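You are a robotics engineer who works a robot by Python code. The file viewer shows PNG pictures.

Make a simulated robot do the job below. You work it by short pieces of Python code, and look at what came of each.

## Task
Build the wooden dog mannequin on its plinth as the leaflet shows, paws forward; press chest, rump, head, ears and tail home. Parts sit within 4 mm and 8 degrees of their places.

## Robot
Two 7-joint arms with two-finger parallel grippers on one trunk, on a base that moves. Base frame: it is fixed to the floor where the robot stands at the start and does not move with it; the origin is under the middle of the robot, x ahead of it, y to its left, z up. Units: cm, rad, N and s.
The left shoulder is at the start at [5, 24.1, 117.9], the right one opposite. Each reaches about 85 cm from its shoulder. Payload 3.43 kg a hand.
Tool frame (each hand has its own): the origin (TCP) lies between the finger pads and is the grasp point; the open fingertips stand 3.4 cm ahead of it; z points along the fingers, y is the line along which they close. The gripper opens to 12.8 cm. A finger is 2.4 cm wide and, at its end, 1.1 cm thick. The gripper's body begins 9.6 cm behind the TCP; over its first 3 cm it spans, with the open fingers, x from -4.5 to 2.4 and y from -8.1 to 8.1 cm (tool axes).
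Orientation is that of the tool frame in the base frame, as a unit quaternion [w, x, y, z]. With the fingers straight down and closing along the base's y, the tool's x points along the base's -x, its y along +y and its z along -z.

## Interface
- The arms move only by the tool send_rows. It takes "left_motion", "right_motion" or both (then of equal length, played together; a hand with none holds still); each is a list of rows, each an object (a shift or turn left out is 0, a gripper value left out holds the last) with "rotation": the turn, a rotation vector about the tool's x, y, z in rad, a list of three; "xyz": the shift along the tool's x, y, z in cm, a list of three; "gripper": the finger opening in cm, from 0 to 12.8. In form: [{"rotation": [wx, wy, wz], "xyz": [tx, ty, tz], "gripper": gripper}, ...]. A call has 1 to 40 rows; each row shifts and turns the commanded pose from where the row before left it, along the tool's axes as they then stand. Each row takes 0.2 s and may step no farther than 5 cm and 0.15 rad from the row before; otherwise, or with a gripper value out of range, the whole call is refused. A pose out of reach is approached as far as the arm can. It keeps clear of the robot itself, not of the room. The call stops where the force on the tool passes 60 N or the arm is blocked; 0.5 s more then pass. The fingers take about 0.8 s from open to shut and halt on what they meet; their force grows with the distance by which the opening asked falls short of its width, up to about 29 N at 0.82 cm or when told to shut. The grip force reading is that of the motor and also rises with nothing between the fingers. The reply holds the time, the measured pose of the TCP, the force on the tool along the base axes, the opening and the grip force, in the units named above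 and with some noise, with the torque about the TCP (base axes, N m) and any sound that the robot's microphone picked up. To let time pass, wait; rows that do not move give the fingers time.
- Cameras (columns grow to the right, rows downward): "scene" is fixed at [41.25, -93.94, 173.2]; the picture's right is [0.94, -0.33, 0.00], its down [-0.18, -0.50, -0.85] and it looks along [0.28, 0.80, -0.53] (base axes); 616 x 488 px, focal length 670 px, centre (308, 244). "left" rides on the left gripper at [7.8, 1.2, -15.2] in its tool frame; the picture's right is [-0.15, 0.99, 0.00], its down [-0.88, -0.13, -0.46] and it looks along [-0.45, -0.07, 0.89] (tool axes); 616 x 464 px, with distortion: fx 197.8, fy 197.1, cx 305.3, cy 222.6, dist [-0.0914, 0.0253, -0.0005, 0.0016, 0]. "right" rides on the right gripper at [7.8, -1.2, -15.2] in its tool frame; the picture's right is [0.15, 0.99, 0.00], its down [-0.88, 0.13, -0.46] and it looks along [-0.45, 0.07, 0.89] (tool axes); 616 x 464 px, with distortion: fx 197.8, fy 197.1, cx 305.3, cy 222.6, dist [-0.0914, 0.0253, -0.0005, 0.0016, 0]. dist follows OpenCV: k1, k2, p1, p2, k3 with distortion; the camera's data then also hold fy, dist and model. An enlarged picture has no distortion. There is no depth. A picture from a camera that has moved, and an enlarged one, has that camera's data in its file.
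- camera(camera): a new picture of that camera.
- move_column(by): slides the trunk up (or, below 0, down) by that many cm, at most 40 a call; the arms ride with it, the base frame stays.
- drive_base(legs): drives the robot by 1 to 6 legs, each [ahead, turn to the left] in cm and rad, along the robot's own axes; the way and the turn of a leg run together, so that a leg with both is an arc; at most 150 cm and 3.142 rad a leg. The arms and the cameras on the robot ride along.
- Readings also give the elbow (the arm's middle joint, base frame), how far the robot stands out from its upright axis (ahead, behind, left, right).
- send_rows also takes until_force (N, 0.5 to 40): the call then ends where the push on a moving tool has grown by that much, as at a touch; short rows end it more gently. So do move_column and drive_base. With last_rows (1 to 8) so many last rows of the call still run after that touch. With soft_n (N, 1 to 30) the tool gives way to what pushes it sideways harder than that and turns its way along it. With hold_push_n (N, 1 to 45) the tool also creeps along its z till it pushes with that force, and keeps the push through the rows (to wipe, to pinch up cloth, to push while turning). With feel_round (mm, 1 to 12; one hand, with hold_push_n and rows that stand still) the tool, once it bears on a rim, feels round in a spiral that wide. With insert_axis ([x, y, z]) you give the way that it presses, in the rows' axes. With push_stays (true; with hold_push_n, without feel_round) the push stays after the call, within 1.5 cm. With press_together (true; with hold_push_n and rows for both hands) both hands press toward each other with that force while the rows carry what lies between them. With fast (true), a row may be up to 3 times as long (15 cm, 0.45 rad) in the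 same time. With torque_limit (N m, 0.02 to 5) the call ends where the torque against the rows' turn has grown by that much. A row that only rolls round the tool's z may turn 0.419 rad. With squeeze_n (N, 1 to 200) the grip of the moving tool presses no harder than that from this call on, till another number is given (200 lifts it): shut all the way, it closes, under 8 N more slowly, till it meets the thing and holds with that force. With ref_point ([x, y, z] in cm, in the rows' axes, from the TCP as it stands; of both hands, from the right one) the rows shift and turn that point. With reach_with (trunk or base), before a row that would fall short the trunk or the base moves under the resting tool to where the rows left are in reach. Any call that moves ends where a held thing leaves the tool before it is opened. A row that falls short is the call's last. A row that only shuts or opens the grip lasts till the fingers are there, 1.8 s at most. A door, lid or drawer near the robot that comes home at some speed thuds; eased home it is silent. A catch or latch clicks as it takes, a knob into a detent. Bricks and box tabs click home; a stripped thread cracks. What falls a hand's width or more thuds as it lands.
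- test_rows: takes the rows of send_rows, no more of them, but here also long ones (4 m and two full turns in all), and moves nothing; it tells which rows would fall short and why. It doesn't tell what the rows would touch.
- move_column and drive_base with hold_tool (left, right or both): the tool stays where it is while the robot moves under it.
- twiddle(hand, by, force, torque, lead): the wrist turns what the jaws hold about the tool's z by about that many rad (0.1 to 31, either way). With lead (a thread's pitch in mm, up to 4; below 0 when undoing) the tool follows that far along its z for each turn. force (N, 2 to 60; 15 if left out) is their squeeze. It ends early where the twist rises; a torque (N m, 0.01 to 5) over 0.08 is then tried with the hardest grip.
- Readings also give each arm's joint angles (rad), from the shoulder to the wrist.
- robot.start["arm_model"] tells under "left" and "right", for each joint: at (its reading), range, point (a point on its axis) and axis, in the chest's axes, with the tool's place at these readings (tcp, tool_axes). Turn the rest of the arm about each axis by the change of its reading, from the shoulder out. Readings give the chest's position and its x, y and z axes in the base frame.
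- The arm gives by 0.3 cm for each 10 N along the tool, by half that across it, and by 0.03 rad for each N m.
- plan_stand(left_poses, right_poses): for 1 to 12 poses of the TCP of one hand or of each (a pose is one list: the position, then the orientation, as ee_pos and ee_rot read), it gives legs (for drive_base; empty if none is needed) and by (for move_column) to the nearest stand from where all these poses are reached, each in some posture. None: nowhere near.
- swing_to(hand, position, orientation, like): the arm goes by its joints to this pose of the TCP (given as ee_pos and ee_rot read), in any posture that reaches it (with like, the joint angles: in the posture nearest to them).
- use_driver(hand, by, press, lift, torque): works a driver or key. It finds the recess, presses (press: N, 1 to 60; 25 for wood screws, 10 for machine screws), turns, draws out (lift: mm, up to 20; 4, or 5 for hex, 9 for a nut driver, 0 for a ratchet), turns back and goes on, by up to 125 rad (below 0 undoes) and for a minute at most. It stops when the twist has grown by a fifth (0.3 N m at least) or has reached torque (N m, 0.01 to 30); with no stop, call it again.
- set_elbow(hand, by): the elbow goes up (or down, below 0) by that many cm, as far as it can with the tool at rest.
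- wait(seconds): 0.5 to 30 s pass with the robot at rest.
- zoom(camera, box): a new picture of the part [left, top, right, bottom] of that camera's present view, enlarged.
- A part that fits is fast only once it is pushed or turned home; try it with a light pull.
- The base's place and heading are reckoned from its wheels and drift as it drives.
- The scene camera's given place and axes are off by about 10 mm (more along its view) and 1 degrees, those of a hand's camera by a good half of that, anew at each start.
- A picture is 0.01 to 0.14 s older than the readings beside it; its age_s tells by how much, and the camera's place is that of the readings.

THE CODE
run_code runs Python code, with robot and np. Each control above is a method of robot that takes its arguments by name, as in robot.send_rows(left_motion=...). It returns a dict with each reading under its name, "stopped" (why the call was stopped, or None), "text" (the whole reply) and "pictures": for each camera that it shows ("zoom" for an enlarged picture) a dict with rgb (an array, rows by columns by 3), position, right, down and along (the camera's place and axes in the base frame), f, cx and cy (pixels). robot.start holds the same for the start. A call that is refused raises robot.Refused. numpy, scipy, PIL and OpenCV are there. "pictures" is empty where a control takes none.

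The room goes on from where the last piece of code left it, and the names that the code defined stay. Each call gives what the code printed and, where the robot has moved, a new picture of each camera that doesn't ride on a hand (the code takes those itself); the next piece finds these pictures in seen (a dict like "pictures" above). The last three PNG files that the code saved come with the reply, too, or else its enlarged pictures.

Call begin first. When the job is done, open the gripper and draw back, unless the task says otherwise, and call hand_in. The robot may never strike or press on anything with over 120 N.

Request:
begin()

```text
The code runs in /workdir/runs/start0.
time_s: 0.0
left_ee_pos: [36.19, 32.31, 114.93]
left_ee_rot: [0.0, 0.001, 1.0, 0.0]
left_force: [-1.1, 0.4, 0.0]
left_moment: [-0.03, 0.04, 0.01]
left_opening: 12.8
left_gripper_force: 0.1
left_joint angles: [-0.222, 2.201, 0.578, 1.923, -0.895, 1.604, -2.52]
left_elbow: [10.78, 48.69, 136.14]
right_ee_pos: [36.88, -5.47, 117.8]
right_ee_rot: [-0.001, 0.0, 1.0, 0.0]
right_force: [0.4, 1.0, 0.3]
right_moment: [0.0, 0.03, 0.02]
right_opening: 12.79
right_gripper_force: 0.0
right_joint angles: [1.888, 0.318, -1.173, 1.676, -1.183, 2.011, -1.635]
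right_elbow: [33.25, -32.02, 127.67]
trunk travel left (down, up): [-35.0, 5.1]
robot x, y, heading: [0.36, 0.0, 0.001]
stands out: [41.4, 28.0, 56.0, 38.6]
chest position: [-0.0, -0.09, 117.8]
chest axes: [[1.0, 0.0, 0.0], [0.0, 1.0, 0.0], [0.0, 0.0, 1.0]]
at 0 s; pictures: scene
```

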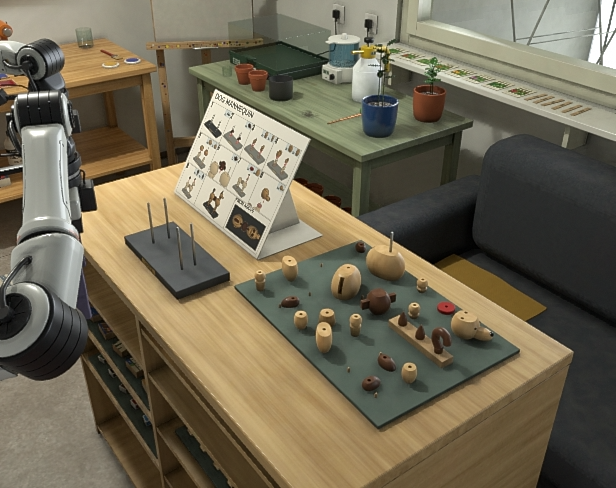

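```python
from PIL import Image
import cv2, time
print(robot.start.keys())
print(robot.start['arm_model'])
def save(p,name):
    Image.fromarray(p['rgb']).save(name)
r=robot.zoom(camera='scene',box=[165,80,325,265]); save(r['pictures']['zoom'],'z1.png')
print({k:v for k,v in r['pictures']['zoom'].items() if k!='rgb'}, r['pictures']['zoom']['rgb'].shape)
r=robot.zoom(camera='scene',box=[235,220,525,430]); save(r['pictures']['zoom'],'z2.png')
r=robot.zoom(camera='scene',box=[110,180,250,310]); save(r['pictures']['zoom'],'z3.png')
```

```text
dict_keys(['stopped', 'text', 'time_s', 'left_ee_pos', 'left_ee_rot', 'left_force', 'left_moment', 'left_opening', 'left_gripper_force', 'left_joint angles', 'left_elbow', 'right_ee_pos', 'right_ee_rot', 'right_force', 'right_moment', 'right_opening', 'right_gripper_force', 'right_joint angles', 'right_elbow', 'trunk travel left (down, up)', 'robot x, y, heading', 'stands out', 'chest position', 'chest axes', 'pictures', 'arm_model'])
{'left': {'at': [-0.22131, 2.20016, 0.57858, 1.9237, -0.89605, 1.60431, -2.52043], 'range': [[-1.15192, 2.96706], [-0.40143, 2.56563], [-2.56563, 2.56563], [0.03491, 2.51327], [-2.86234, 2.86234], [-2.00713, 2.00713], [-3.00197, 3.00197]], 'point': [[5.0, 17.68, 0.0], [5.0, 24.12, 0.0], [6.2, 31.63, 5.34], [10.83, 48.53, 18.3], [19.51, 44.24, 19.87], [36.09, 32.38, 20.56], [36.09, 32.38, 15.06]], 'axis': [[0.0, -1.0, 0.0], [0.9756, 0.0, -0.2195], [-0.1292, -0.8084, -0.5743], [0.3849, 0.4929, -0.7803], [-0.8129, 0.5815, -0.0337], [0.5818, 0.8133, 0.0001], [-0.0002, 0.0, 1.0]], 'slides': [False, False, False, False, False, False, False], 'tcp': [36.1, 32.38, -3.04], 'tool_axes': [[-1.0, -0.0003, -0.0002], [-0.0003, 1.0, 0.0], [0.0002, 0.0, -1.0]]}, 'right': {'at': [1.88775, 0.31835, -1.17251, 1.67482, -1.18316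, 2.00992, -1.63572], 'range': [[-1.15192, 2.96706], [-0.40143, 2.56563], [-2.56563, 2.56563], [0.03491, 2.51327], [-2.86234, 2.86234], [-2.00713, 2.00713], [-3.00197, 3.00197]], 'point': [[5.0, -17.67, 0.0], [5.0, -24.11, 0.0], [13.39, -27.03, 2.75], [33.28, -32.07, 10.1], [35.67, -23.84, 14.86], [36.87, -5.41, 23.54], [36.87, -5.41, 18.04]], 'axis': [[0.0, -1.0, 0.0], [0.3117, 0.0, -0.9502], [0.9024, -0.3131, 0.2961], [-0.4027, -0.3683, 0.838], [0.0587, 0.9032, 0.4252], [-0.9979, 0.0649, 0.0001], [-0.0001, 0.0, -1.0]], 'slides': [False, False, False, False, False, False, False], 'tcp': [36.87, -5.41, -0.06], 'tool_axes': [[-1.0, 0.0, 0.0001], [0.0, 1.0, 0.0], [-0.0001, 0.0, -1.0]]}}
{'position': array([ 41.25, -93.94, 173.2 ]), 'right': array([ 0.9423, -0.3349,  0.    ]), 'down': array([-0.177 , -0.4979, -0.849 ]), 'along': array([ 0.2843,  0.7999, -0.5284]), 'f': 1768.4, 'cx': 474.2, 'cy': 432.6, 'age_s': 0.089} (488, 616, 3)
at 0 s; pictures: z1.png, z2.png, z3.png
```

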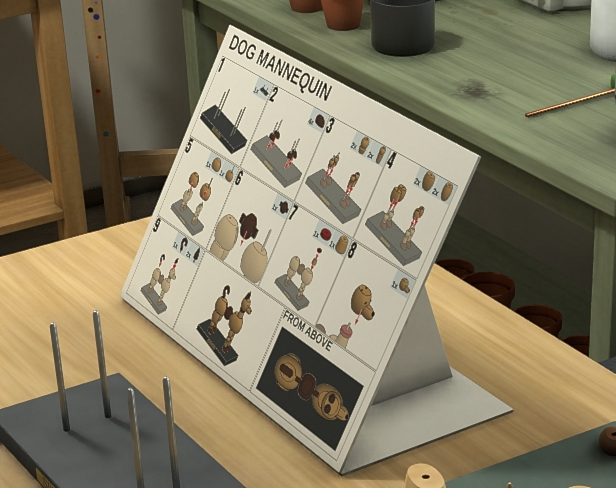

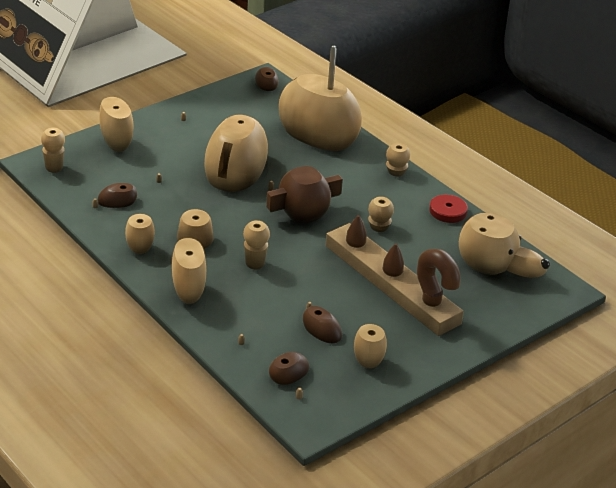

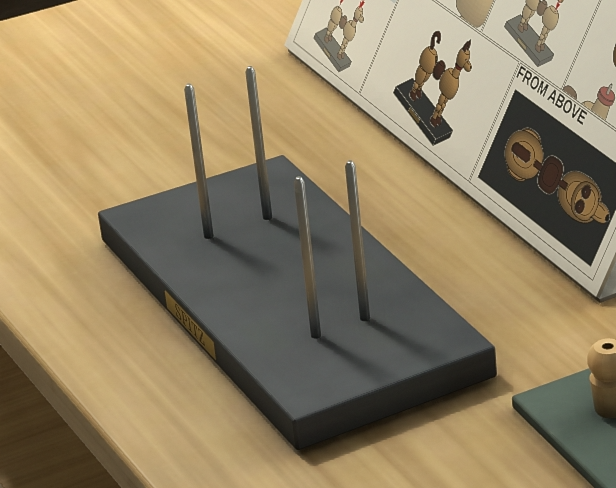

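```python
def zm(cam,box,name):
    r=robot.zoom(camera=cam,box=box); p=r['pictures']['zoom']; save(p,name); return p
def cam(c,name=None):
    r=robot.camera(camera=c); p=r['pictures'][c]; save(p,name or c+'.png'); return p
pl=cam('left'); pr=cam('right')
print({k:v for k,v in pl.items() if k!='rgb'})
print({k:v for k,v in pr.items() if k!='rgb'})
```

```text
{'position': array([ 28.33,  33.67, 130.05]), 'right': array([1.459e-01, 9.893e-01, 8.000e-04]), 'down': array([ 0.8806, -0.1303,  0.4557]), 'along': array([ 0.4509, -0.0658, -0.8901]), 'f': 197.8, 'cx': 305.3, 'cy': 222.6, 'fy': 197.1, 'dist': array([-0.0914,  0.0253, -0.0005,  0.0016,  0.    ]), 'model': 'radial', 'age_s': 0.021}
{'position': array([ 29.16,  -6.48, 132.94]), 'right': array([-1.460e-01,  9.893e-01, -5.000e-04]), 'down': array([0.8807, 0.1302, 0.4554]), 'along': array([ 0.4506,  0.066 , -0.8903]), 'f': 197.8, 'cx': 305.3, 'cy': 222.6, 'fy': 197.1, 'dist': array([-0.0914,  0.0253, -0.0005,  0.0016,  0.    ]), 'model': 'radial', 'age_s': 0.03}
at 0 s; pictures: left.png, right.png
```

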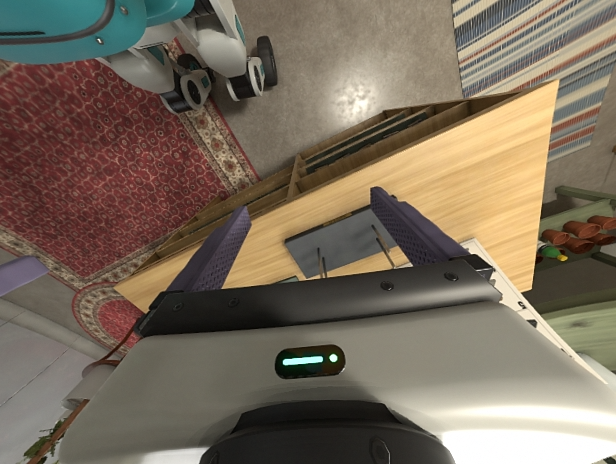

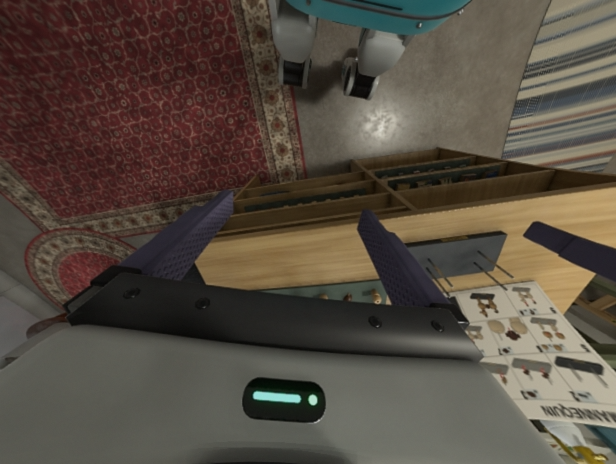

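```python
zm('scene',[185,95,265,160],'z1.png');zm('scene',[230,120,310,200],'z2.png');zm('scene',[170,150,280,250],'z3.png')
```

```text
at 0 s; pictures: z1.png, z2.png, z3.png
```

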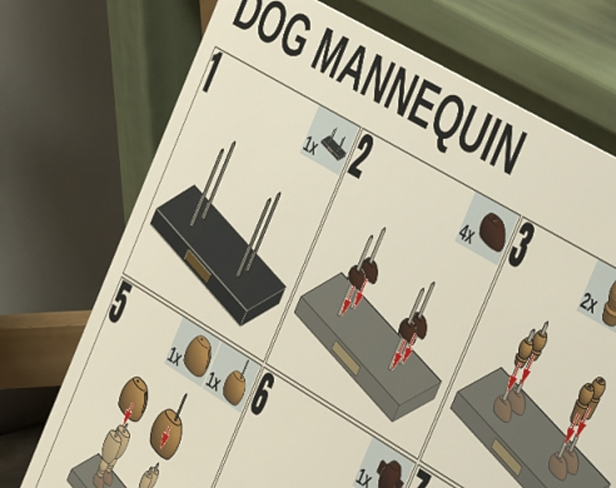

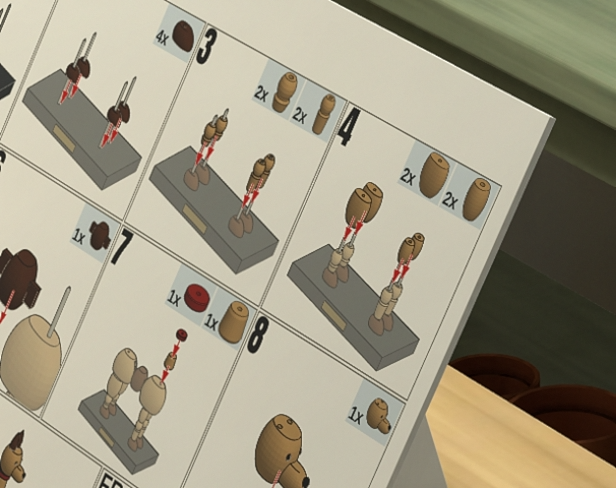

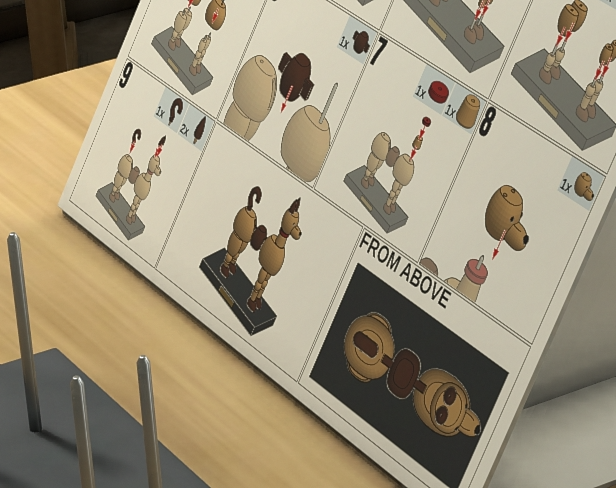

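```python
from scipy.spatial.transform import Rotation as Rot
np.set_printoptions(precision=3,suppress=True,linewidth=150)
def q2R(q): return Rot.from_quat([q[1],q[2],q[3],q[0]]).as_matrix()
def R2q(R):
    q=Rot.from_matrix(R).as_quat(); return [float(q[3]),float(q[0]),float(q[1]),float(q[2])]
def Kof(p): return np.array([[p['f'],0,p['cx']],[0,p.get('fy',p['f']),p['cy']],[0,0,1.]])
def ray(p,uv):
    uv=np.array(uv,float)
    if 'dist' in p and p['dist'] is not None:
        n=cv2.undistortPointsIter(uv.reshape(1,1,2),Kof(p),np.array(p['dist'],float),None,None,(3,100,1e-9)).ravel()
    else: n=np.array([(uv[0]-p['cx'])/p['f'],(uv[1]-p['cy'])/p.get('fy',p['f'])])
    d=np.array(p['right'])*n[0]+np.array(p['down'])*n[1]+np.array(p['along'])
    return np.array(p['position'],float),d/np.linalg.norm(d)
def onz(p,uv,z):
    o,d=ray(p,uv); return o+d*(z-o[2])/d[2]
def proj(p,X):
    X=np.atleast_2d(np.array(X,float))-np.array(p['position'])
    C=np.c_[X@np.array(p['right']),X@np.array(p['down']),X@np.array(p['along'])]
    dist=np.array(p['dist'],float) if 'dist' in p else np.zeros(5)
    uv,_=cv2.projectPoints(C,np.zeros(3),np.zeros(3),Kof(p),dist)
    return uv.reshape(-1,2).squeeze()
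def tri(obs):
    A=np.zeros((3,3));b=np.zeros(3);rs=[]
    for p,uv in obs:
        o,d=ray(p,uv);M=np.eye(3)-np.outer(d,d);A+=M;b+=M@o;rs.append((o,M))
    X=np.linalg.solve(A,b)
    return X,np.array([np.linalg.norm(M@(X-o)) for o,M in rs])
S0=robot.start['pictures']['scene']
print(tri([(S0,(125,237)),(pr,(505,234))]))
print(tri([(S0,(178,292)),(pl,(285,241))]))
print(tri([(S0,(148,203)),(pr,(512,281))]))
for nm,uv in dict(pl1=(125,237),pl2=(178,292),pl3=(229,273),pl4=(173,221),m1=(236,286),m2=(379,427),m3=(519,351),m4=(361,240),t1=(572,351),lf1=(175,192),lf2=(258,259)).items():
    print(nm,onz(S0,uv,80),onz(S0,uv,85))
```

```text
(array([46.039, 49.49 , 90.425]), array([0.341, 0.341]))
(array([53.85 , 24.911, 88.639]), array([0.173, 0.173]))
(array([ 51.855,  42.289, 102.55 ]), array([0.594, 0.594]))
pl1 [46.439 66.887 80.   ] [46.161 58.259 85.   ]
pl2 [55.313 37.225 80.   ] [54.558 30.188 85.   ]
pl3 [68.561 40.935 80.   ] [67.096 33.699 85.   ]
pl4 [60.033 71.156 80.   ] [59.025 62.299 85.   ]
m1 [68.815 35.01  80.   ] [67.336 28.092 85.   ]
m2 [ 82.419 -16.879  80.   ] [ 80.21  -21.013  85.   ]
m3 [118.829  -7.602  80.   ] [114.667 -12.234  85.   ]
m4 [105.336  44.327  80.   ] [101.898  36.909  85.   ]
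t1 [129.286 -11.319  80.   ] [124.563 -15.751  85.   ]
lf1 [63.633 88.403 80.   ] [62.432 78.621 85.   ]
lf2 [77.015 44.607 80.   ] [75.096 37.175 85.   ]
at 0 s; pictures: none, as the robot has not moved
```

```python
AM=robot.start['arm_model']
ST=dict(robot.start)
def upd(r):
    for k,v in r.items():
        if k not in('pictures','text'): ST[k]=v
    return r
def pose(h): return np.array(ST[h+'_ee_pos'],float),q2R(ST[h+'_ee_rot'])
def fk(h,q,full=False):
    m=AM[h];R=np.eye(3);t=np.zeros(3);pts=[];axs=[]
    for i in range(7):
        a=np.array(m['axis'][i]);a=a/np.linalg.norm(a);p=np.array(m['point'][i])
        pts.append(R@p+t);axs.append(R@a)
        Ri=Rot.from_rotvec(a*(q[i]-m['at'][i])).as_matrix()
        t=R@(p-Ri@p)+t;R=R@Ri
    P=R@np.array(m['tcp'])+t;RR=R@np.array(m['tool_axes']).T
    return (P,RR,np.array(pts),np.array(axs)) if full else (P,RR)
for nm,uv in dict(w1=(360,97),w2=(295,85),w3=(350,80)).items(): print(nm,onz(pr,uv,4))
for nm,uv in dict(w1=(272,85),w2=(190,110),w3=(245,97)).items(): print(nm,onz(pl,uv,4))
for nm,uv in dict(c1=(557,80),c2=(114,287),c3=(533,290),c4=(300,175)).items(): print(nm,onz(pl,uv,87))
for nm,uv in dict(c1=(200,240),c2=(410,209),c3=(600,185)).items(): print(nm,onz(pr,uv,87))
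for nm,uv in dict(t1=(572,351),t2=(348,488),t3=(90,262),t4=(300,185),t5=(95,184),t6=(180,163)).items(): print(nm,onz(S0,uv,87))
P,R,pts,axs=fk('left',ST['left_joint angles'],True);print(P,pts)
print(np.linalg.norm(pts[3]-pts[1]),np.linalg.norm(pts[5]-pts[3]),np.linalg.norm(P-pts[5]))
```

```text
w1 [10.215 22.022  4.   ]
w2 [  9.931 -15.276   4.   ]
w3 [ 2.919 14.454  4.   ]
w1 [ 5.933 18.641  4.   ]
w2 [  9.773 -31.07    4.   ]
w3 [9.153 2.512 4.   ]
c1 [27.206 81.519 87.   ]
c2 [ 64.355 -34.33   87.   ]
c3 [ 85.788 100.607  87.   ]
c4 [38.362 31.05  87.   ]
c1 [ 62.221 -31.615  87.   ]
c2 [44.569 23.017 87.   ]
c3 [31.074 68.678 87.   ]
t1 [122.674 -17.524  87.   ]
t2 [ 69.671 -32.311  87.   ]
t3 [37.048 46.095 87.   ]
t4 [96.09  67.127 87.   ]
t5 [41.393 87.231 87.   ]
t6 [66.71  93.108 87.   ]
[36.103 32.371 -3.056] [[ 5.    17.68   0.   ]
 [ 5.    24.12   0.   ]
 [ 6.205 31.625  5.345]
 [10.848 48.514 18.315]
 [19.532 44.23  19.875]
 [36.121 32.381 20.544]
 [36.114 32.378 15.044]]
31.06005458979133 30.06655464098359 23.600002118643996
at 0 s; pictures: none, as the robot has not moved
```

```python
def Rtool(az,tilt,roll=0.0):
    """fingers tilted by `tilt` from straight down toward azimuth az (deg); roll=0: camera under/behind, roll=180: camera on top/ahead"""
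    R0=np.diag([-1.,1.,-1.])
    return Rot.from_euler('z',az,degrees=True).as_matrix()@Rot.from_euler('y',-tilt,degrees=True).as_matrix()@R0@Rot.from_euler('z',roll,degrees=True).as_matrix()
def mkrows(P0,R0,way,step=4.0,rstep=0.12,grip=None):
    rows=[];P,R=P0.copy(),R0.copy()
    for P1,R1 in way:
        P1=np.array(P1,float);R1=R if R1 is None else R1
        rv=Rot.from_matrix(R.T@R1).as_rotvec()
        n=max(1,int(np.ceil(max(np.linalg.norm(P1-P)/step,np.linalg.norm(rv)/rstep))))
        d=(P1-P)/n;dR=Rot.from_rotvec(rv/n).as_matrix()
        for i in range(n):
            row={'xyz':[float(x) for x in R.T@d],'rotation':[float(x) for x in rv/n]}
            if grip is not None: row['gripper']=float(grip)
            rows.append(row);R=R@dR
        P=P1
    return rows
def brief(h):
    return f"{h} pos {np.array(ST[h+'_ee_pos'])} F {ST[h+'_force']} open {ST[h+'_opening']} gf {ST[h+'_gripper_force']} q {ST[h+'_joint angles']} stopped {ST['stopped']}"
def send(h,rows,**kw):
    r=upd(robot.send_rows(**{h+'_motion':rows},**kw)); return r
def move(h,P,R=None,step=4.0,rstep=0.12,grip=None,quiet=False,**kw):
    P0,R0=pose(h)
    rows=mkrows(P0,R0,[(P,R)],step,rstep,grip)
    for i in range(0,len(rows),40):
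        r=send(h,rows[i:i+40],**kw)
        if r['stopped']: break
    P1,R1=pose(h)
    if not quiet or r['stopped']:
        print(brief(h),'err',P1-np.array(P),'rerr',None if R is None else round(np.degrees(Rot.from_matrix(R1.T@R).magnitude()),2))
    return r
def test(h,P,R):
    P0,R0=pose(h)
    return robot.test_rows(**{h+'_motion':mkrows(P0,R0,[(P,R)])[:40]})['text']
print(Rtool(0,0),Rtool(0,45))
print(test('left',[56,50,114],Rtool(18,45)))
```

```text
[[-1.  0.  0.]
 [ 0.  1.  0.]
 [ 0.  0. -1.]] [[-0.707  0.     0.707]
 [ 0.     1.     0.   ]
 [-0.707  0.    -0.707]]
every row is in reach
at 0 s; pictures: scene
```

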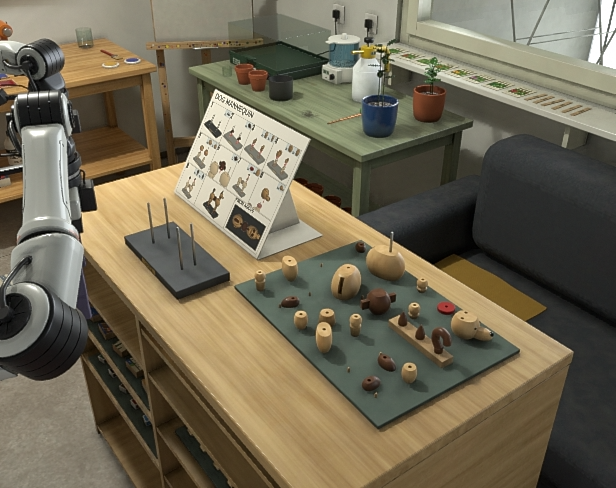

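```python
move('left',[56,50,114],Rtool(18,45))
pl=cam('left')
```

```text
left pos [ 55.87  50.35 113.97] F [-0.3, -0.2, 0.4] open 12.8 gf 0.0 q [-0.304, 1.997, 0.386, 1.724, -1.689, 0.948, -2.351] stopped None err [-0.13  0.35 -0.03] rerr 0.33
at 2 s; pictures: scene, left.png
```

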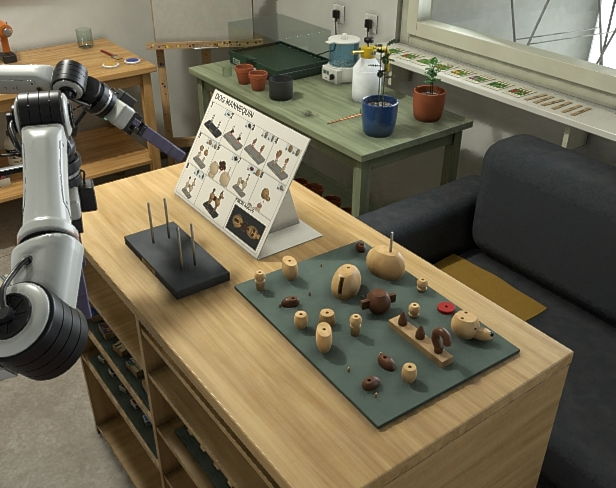

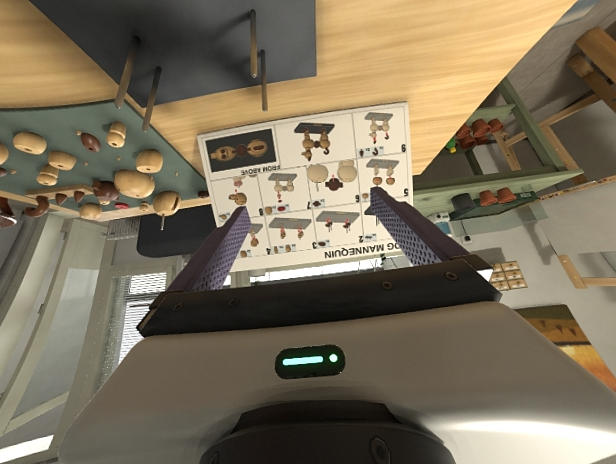

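```python
def zr(cam_,box,name,rot=True,up=1.6):
    r=robot.zoom(camera=cam_,box=box); p=r['pictures']['zoom']
    im=Image.fromarray(p['rgb'])
    if rot: im=im.rotate(180)
    im=im.resize((int(im.width*up),int(im.height*up)),Image.LANCZOS)
    im.save(name); return p
zr('left',[270,105,372,182],'z1.png');zr('left',[250,185,352,262],'z2.png');zr('left',[195,115,297,192],'z3.png')
```

```text
at 2 s; pictures: z1.png, z2.png, z3.png
```

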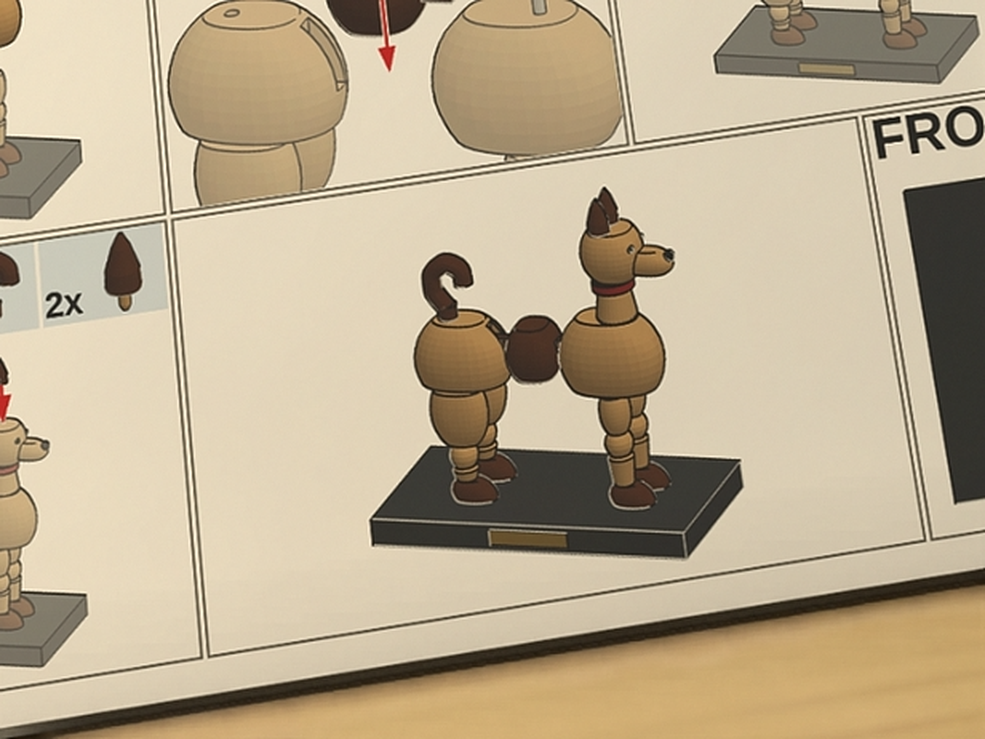

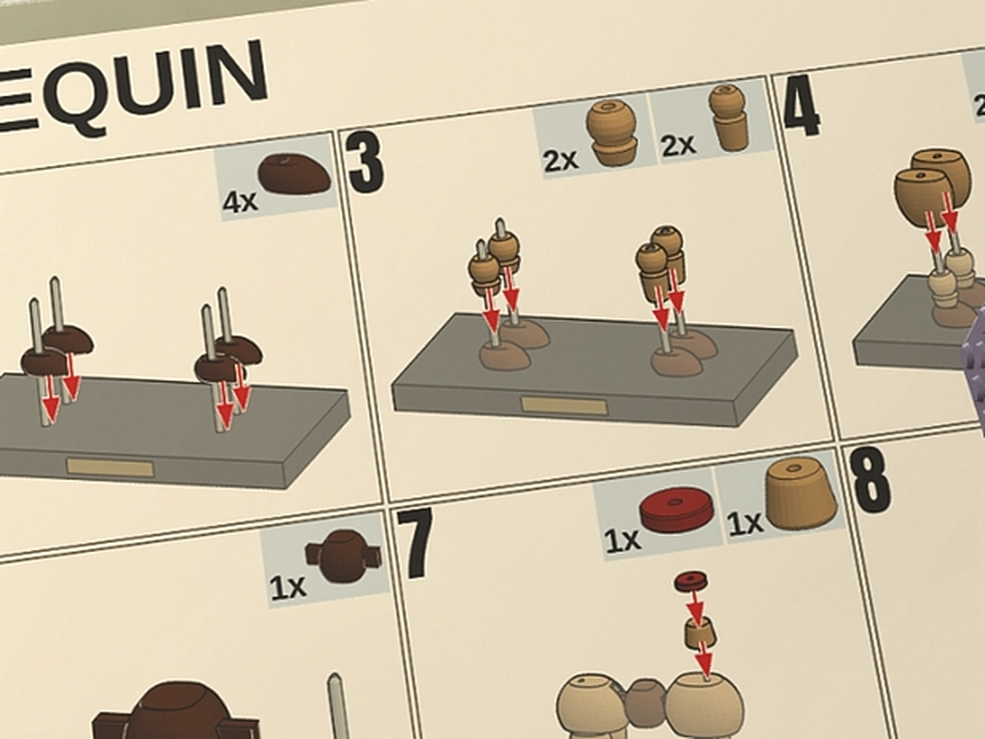

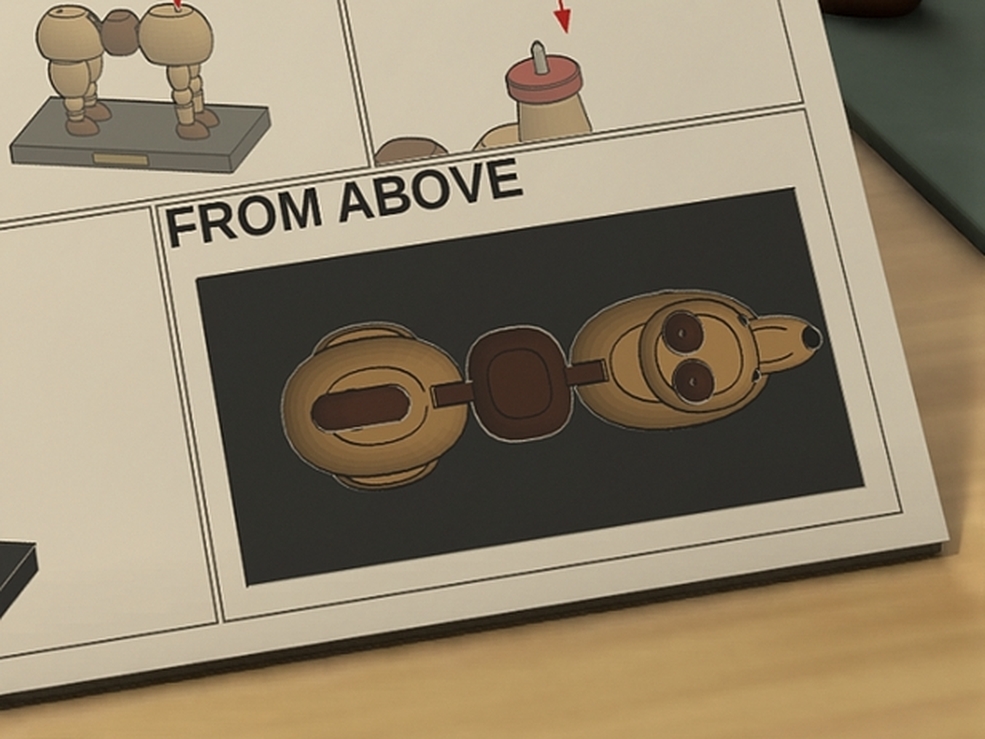

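```python
zr('left',[330,105,432,182],'z1.png');zr('left',[295,150,397,227],'z2.png')
move('left',[59,42,115],Rtool(18,52))
pl=cam('left')
```

```text
left pos [ 58.92  41.88 114.91] F [0.5, 0.4, -0.8] open 12.8 gf 0.0 q [-0.436, 2.185, 0.475, 1.85, -1.897, 0.878, -1.925] stopped None err [-0.08 -0.12 -0.09] rerr 0.23
at 3 s; pictures: scene, z1.png, z2.png, left.png
```

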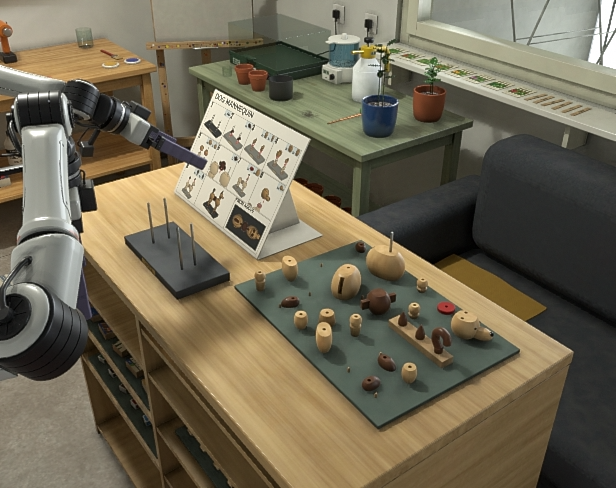

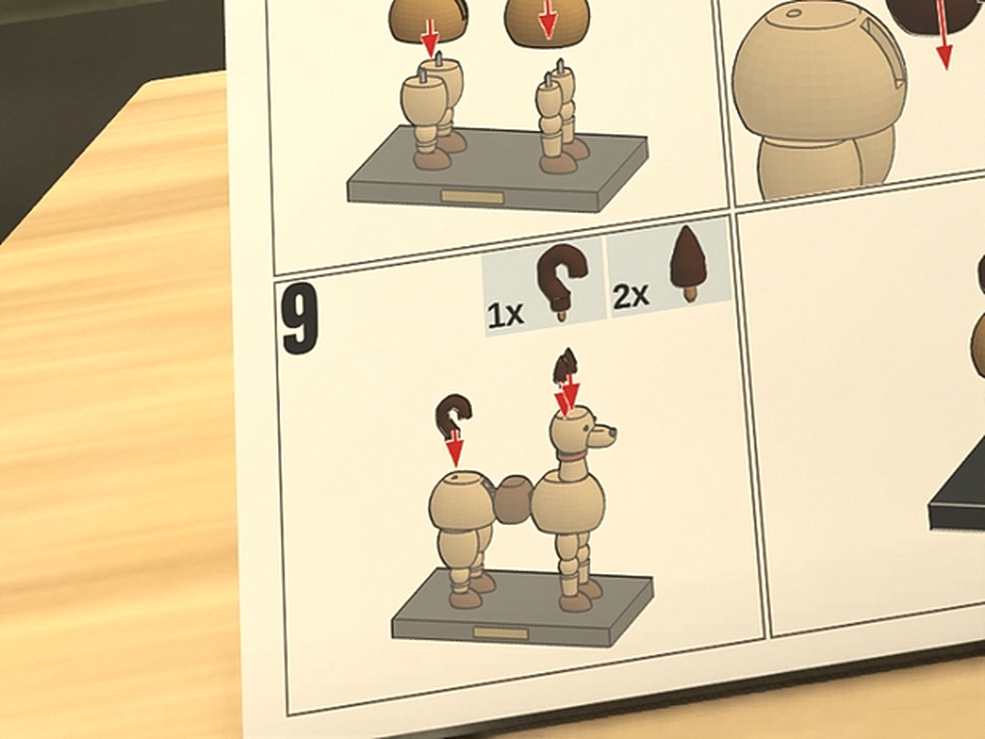

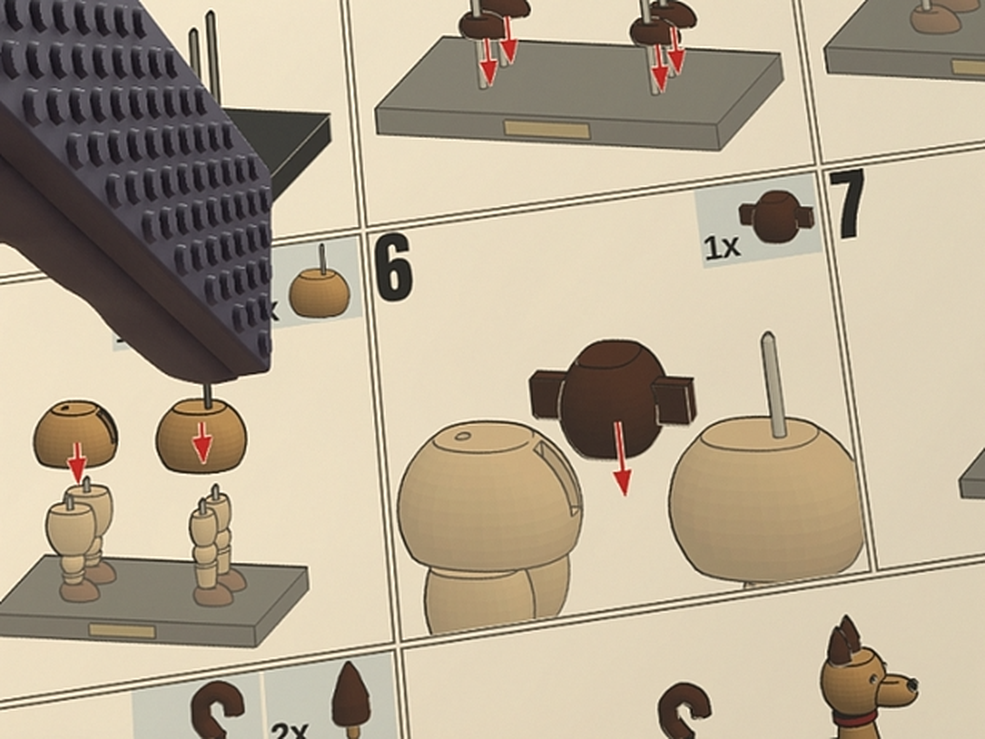

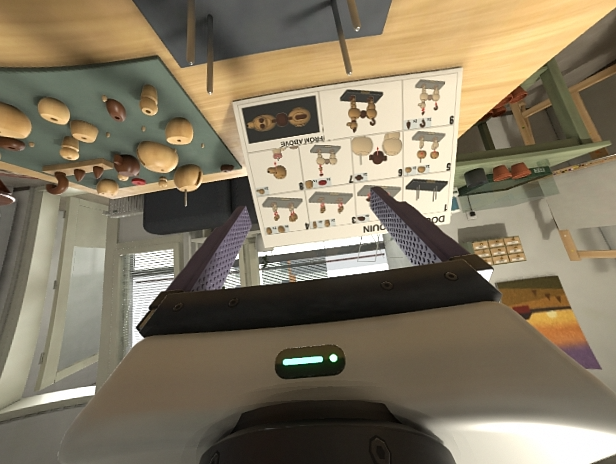

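```python
zr('left',[245,160,347,237],'z1.png');zr('left',[370,130,472,207],'z2.png');zr('left',[240,125,342,202],'z3.png')
```

```text
at 3 s; pictures: z1.png, z2.png, z3.png
```

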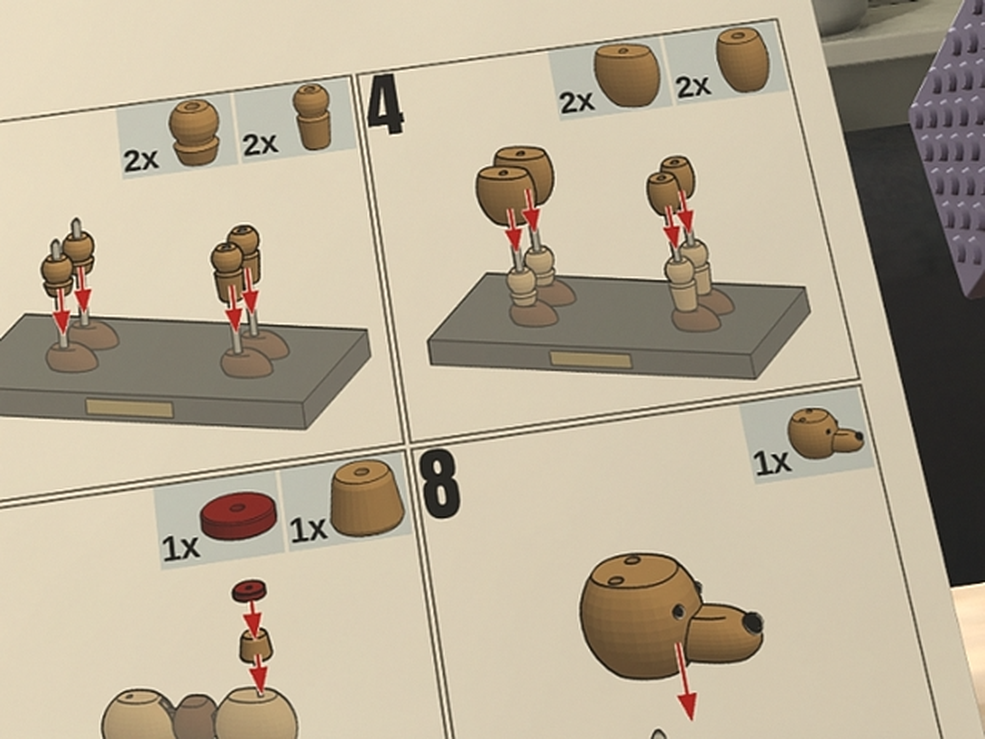

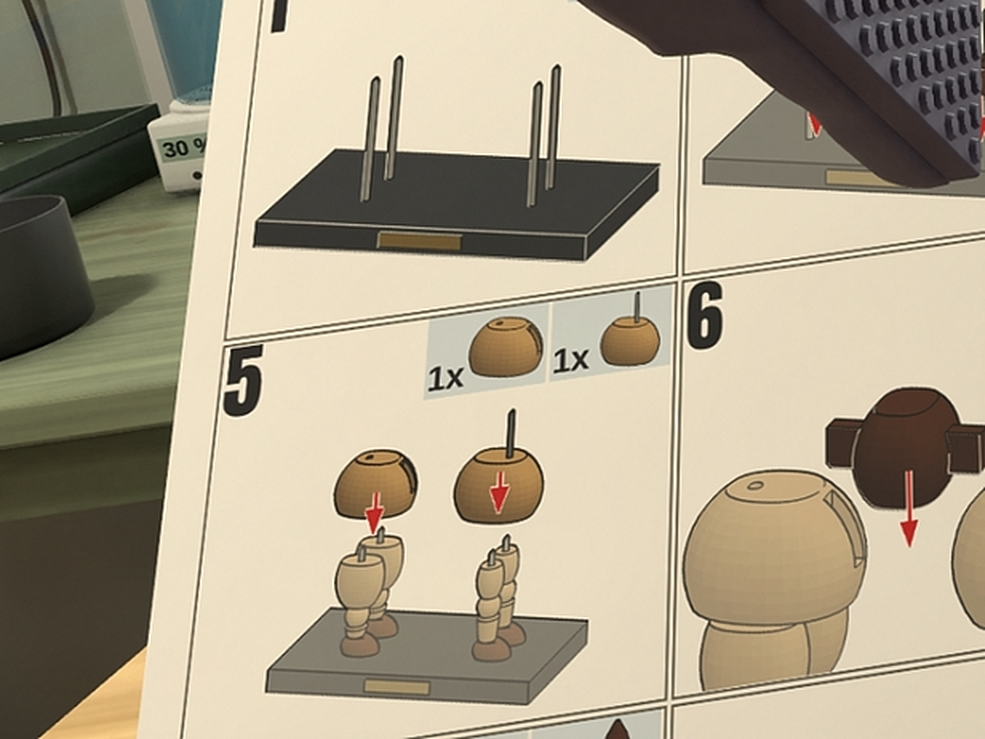

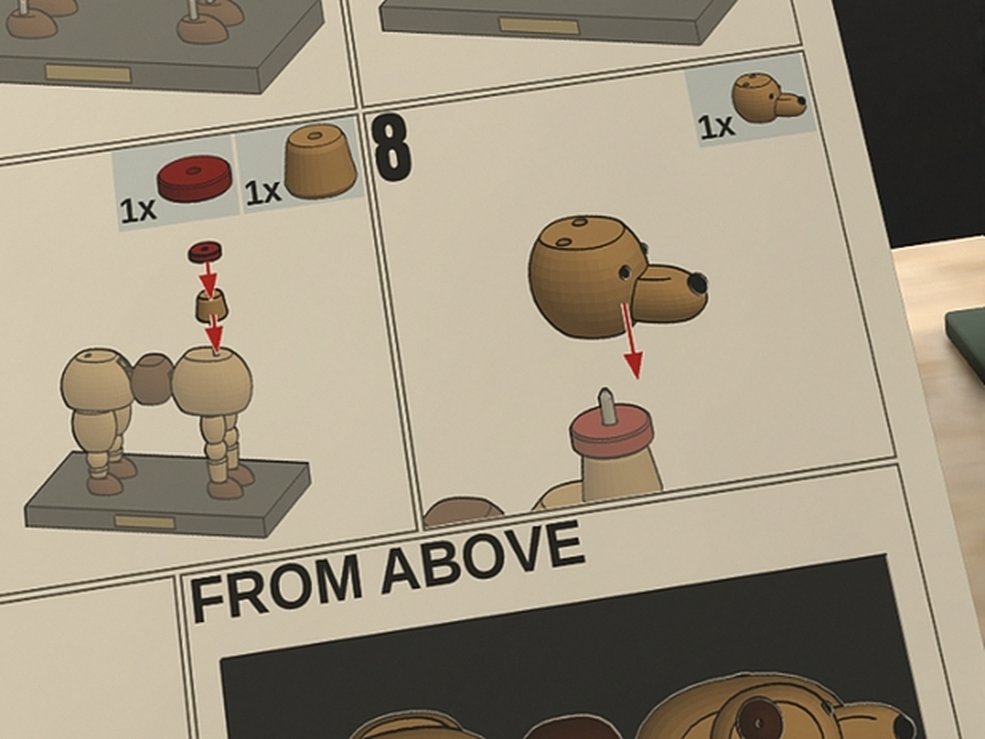

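```python
print(test('left',[58,20,116],Rtool(-20,30)))
move('left',[56,22,116],Rtool(-20,30))
pl=cam('left')
```

```text
every row is in reach
left pos [ 55.95  21.98 116.05] F [0.0, 0.1, 0.5] open 12.8 gf 0.0 q [-0.66, 2.409, 0.89, 1.663, -1.136, 1.054, -2.749] stopped None err [-0.05 -0.02  0.05] rerr 0.28
at 5 s; pictures: scene, left.png
```

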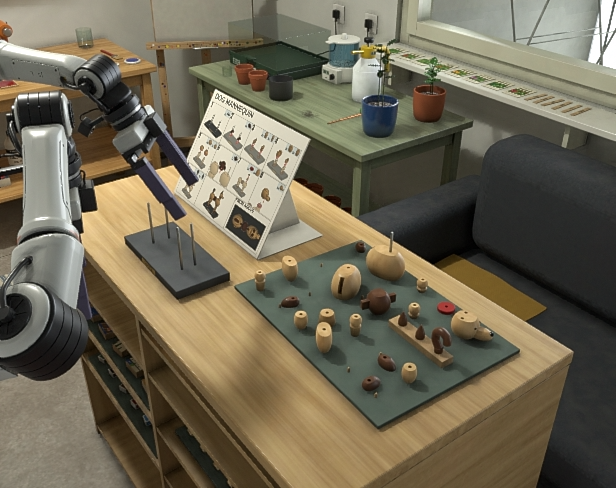

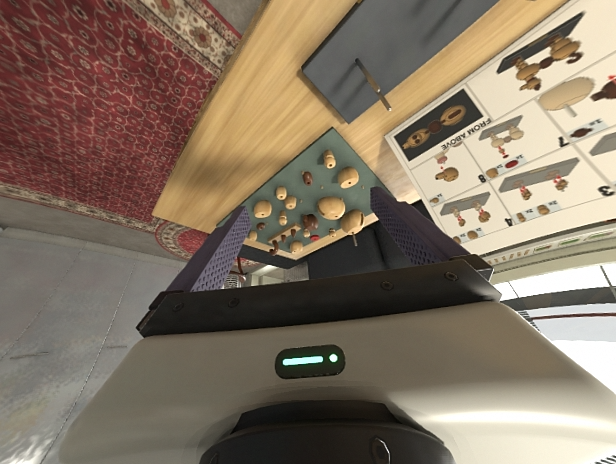

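```python
zr('left',[240,135,390,255],'z1.png');zr('scene',[240,235,360,335],'z2.png',rot=False);zr('scene',[335,225,500,385],'z3.png',rot=False)
```

```text
at 5 s; pictures: z1.png, z2.png, z3.png
```

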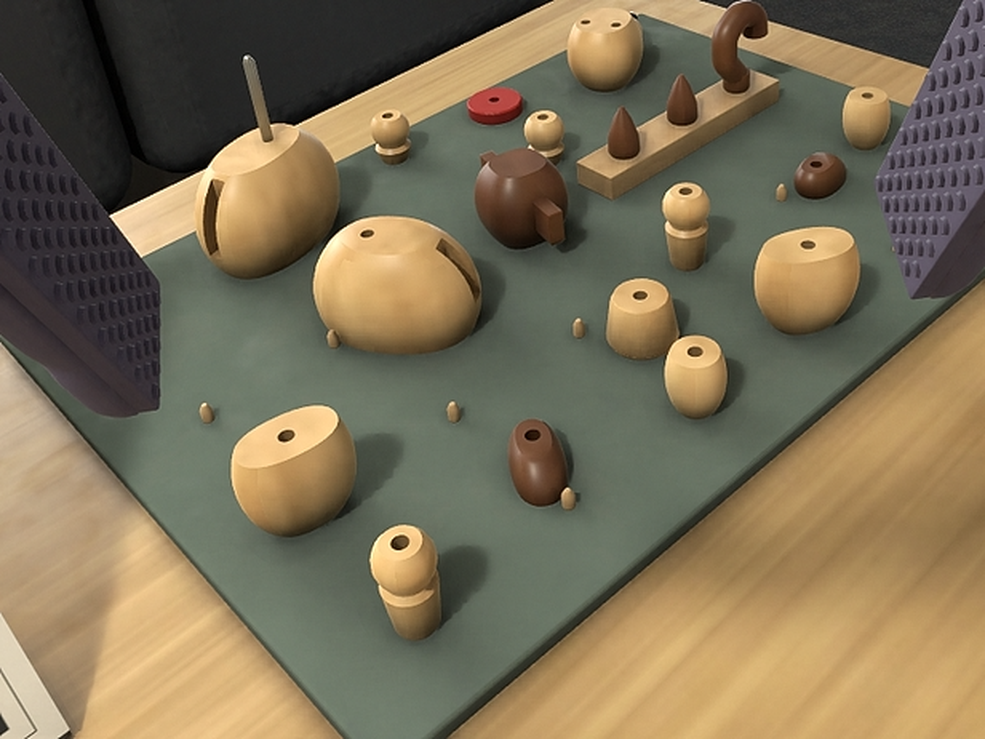

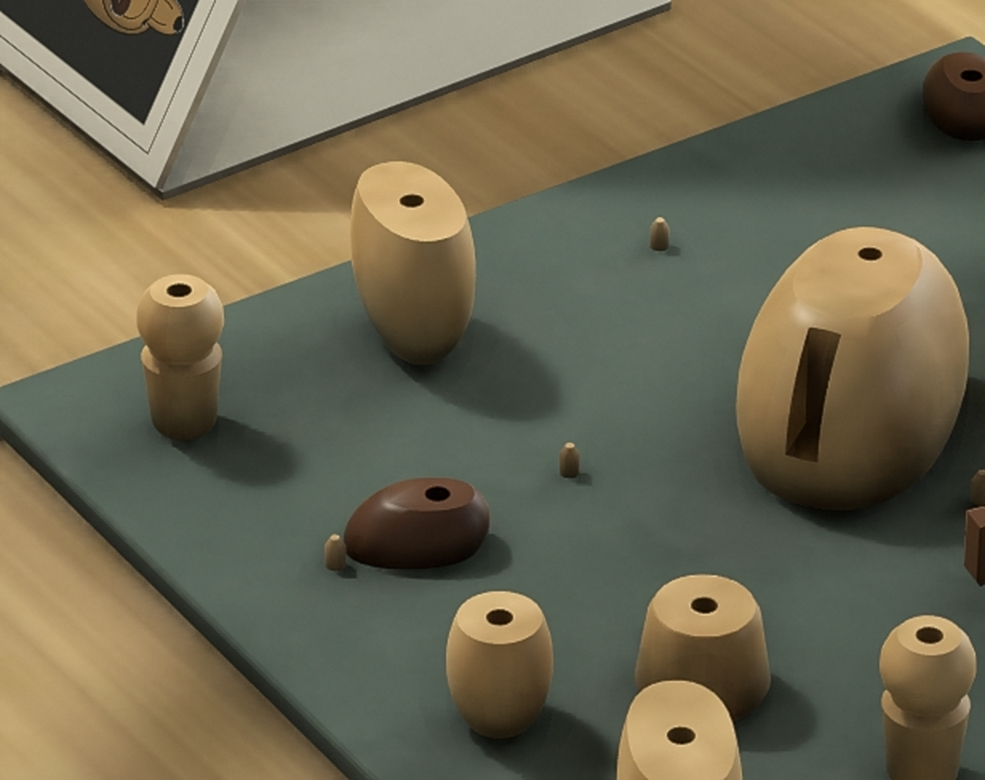

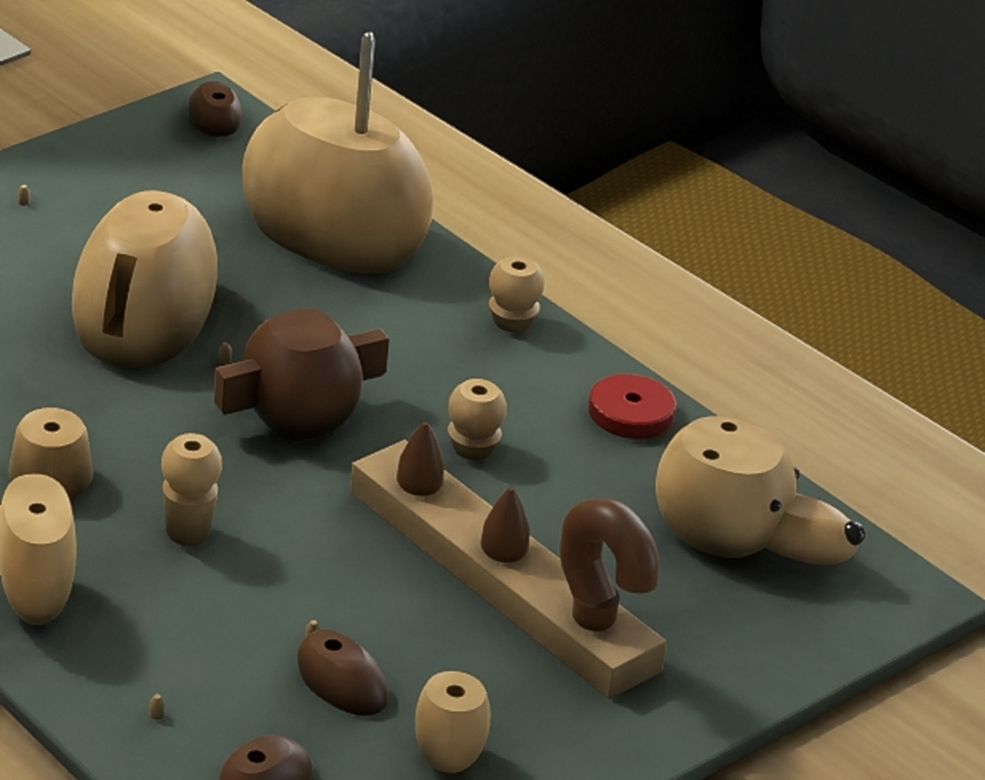

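```python
def disp(p,rot,up):
    """camera model for the displayed (rotated, upscaled) zoom picture"""
    H,W=p['rgb'].shape[:2];q=dict(p)
    cx,cy=p['cx'],p['cy']
    im=Image.fromarray(p['rgb'])
    if rot:
        cx,cy=W-1-cx,H-1-cy;q['right']=-np.array(p['right']);q['down']=-np.array(p['down']);im=im.rotate(180)
    W2,H2=int(W*up),int(H*up)
    im=im.resize((W2,H2),Image.LANCZOS)
    q['f']=p['f']*W2/W;q['fy']=p.get('fy',p['f'])*H2/H;q['cx']=(cx+.5)*W2/W-.5;q['cy']=(cy+.5)*H2/H-.5;q['rgb']=np.array(im)
    return q
def zr(cam_,box,name=None,rot=True,up=1.6):
    r=robot.zoom(camera=cam_,box=[float(b) for b in box]); q=disp(r['pictures']['zoom'],rot,up)
    q['cam']=cam_
    if name: save(q,name)
    return q
A=zr('left',[240,135,390,255]);B=zr('scene',[235,220,525,430],rot=False,up=1)
print({k:v for k,v in A.items() if k!='rgb'})
pts=dict(shinA=((400,542),(53,133)),thighA=((286,436),(116,107)),pawA=((532,435),(122,186)),armA=((695,351),(140,219)),neck=((640,295),(195,214)),thighB=((808,244),(189,253)),shinB=((686,191),(257,226)),rump=((367,233),(241,121)),chesttip=((249,57),(333,47)),hockA=((388,116),(398,148)),hockB=((543,117),(381,201)),collar=((493,99),(449,204)),pawB=((815,163),(319,313)),armB=((867,95),(371,331)),ear1=((622,107),(358,216)),ear2=((682,74),(395,244)),headL=((585,22),(485,216)),headR=((615,24),(476,230)))
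TH=np.radians(17.8);RT=Rot.from_euler('z',TH).as_matrix()
rough={}
for k,(a,b) in pts.items():
    X,e=tri([(A,a),(B,b)]);rough[k]=RT.T@X;print(k,X,e[0].round(2),'uv',RT.T@X)
for k,b in dict(pawC=(285,361),pawD=(267,71)).items():
    X=onz(B,b,rough['pawA'][2]);rough[k]=RT.T@X;print(k,X,rough[k])
```

```text
{'position': array([ 42.89,  27.91, 125.33]), 'right': array([-0.459, -0.885, -0.074]), 'down': array([-0.46 ,  0.308, -0.833]), 'along': array([ 0.76 , -0.348, -0.548]), 'f': 1180.400974025974, 'cx': 551.0040584415584, 'cy': 196.56666666666663, 'age_s': 0.037, 'fy': 1180.800432900433, 'cam': 'left'}
shinA [71.603 21.704 92.055] 0.31 uv [74.81  -1.224 92.055]
thighA [78.911 23.755 92.267] 0.23 uv [82.395 -1.505 92.267]
pawA [76.42  14.246 89.393] 0.29 uv [77.117 -9.798 89.393]
armA [75.652  6.556 91.082] 0.27 uv [ 74.034 -16.884  91.082]
neck [80.991  6.187 90.516] 0.22 uv [ 79.005 -18.867  90.516]
thighB [77.719 -1.095 92.414] 0.38 uv [ 73.664 -24.801  92.414]
shinB [85.107  0.86  92.066] 0.34 uv [ 81.296 -25.198  92.066]
rump [89.791 16.292 92.808] 0.23 uv [ 90.473 -11.937  92.808]
chesttip [100.48  18.04  98.46] 0.25 uv [101.185 -13.54   98.46 ]
hockA [104.547   9.951  90.296] 0.32 uv [102.584 -22.485  90.296]
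hockB [98.653  2.26  90.499] 0.3 uv [ 94.621 -28.006  90.499]
collar [106.317   2.23   88.235] 0.32 uv [101.909 -30.377  88.235]
pawB [87.03  -8.97  89.222] 0.42 uv [ 80.121 -35.145  89.222]
armB [ 89.228 -14.287  90.941] 0.37 uv [ 80.589 -40.88   90.941]
ear1 [94.529 -0.874 92.05 ] 0.32 uv [ 89.737 -29.729  92.05 ]
ear2 [95.815 -5.767 92.112] 0.34 uv [ 89.466 -34.781  92.112]
headL [105.78   -4.663  91.977] 0.38 uv [ 99.29  -36.776  91.977]
headR [104.087  -6.053  91.963] 0.52 uv [ 97.254 -37.582  91.963]
pawC [ 81.233 -14.02   89.393] [ 73.059 -38.181  89.393]
pawD [98.161 28.929 89.393] [102.306  -2.463  89.393]
at 5 s; pictures: 033_zoom.png, 034_zoom.png
```

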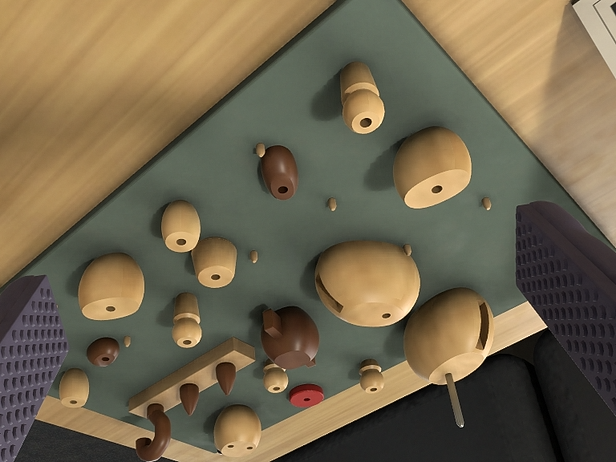

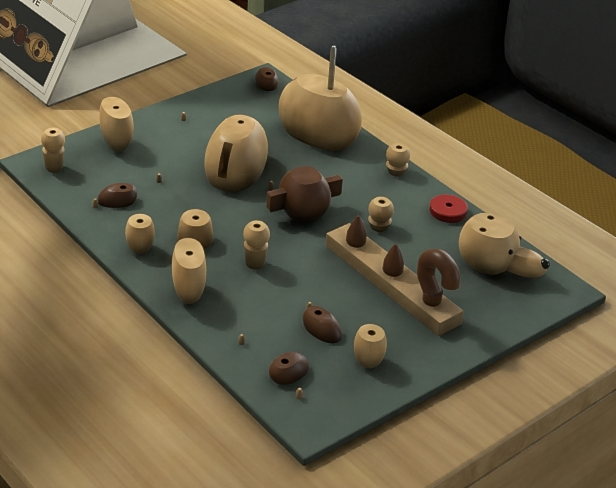

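```python
print(test('left',[36,30,114],Rtool(0,-15)))
move('left',[36,30,114],Rtool(0,-15))
pl=cam('left');print(ST['stands out'])
```

```text
every row is in reach
left pos [ 35.91  29.87 113.92] F [-0.3, -0.7, 0.0] open 12.8 gf 0.1 q [-0.524, 2.286, 0.785, 1.759, -0.796, 1.775, -2.485] stopped None err [-0.09 -0.13 -0.08] rerr 0.29
[47.5, 28.0, 54.1, 38.5]
at 7 s; pictures: scene, left.png
```

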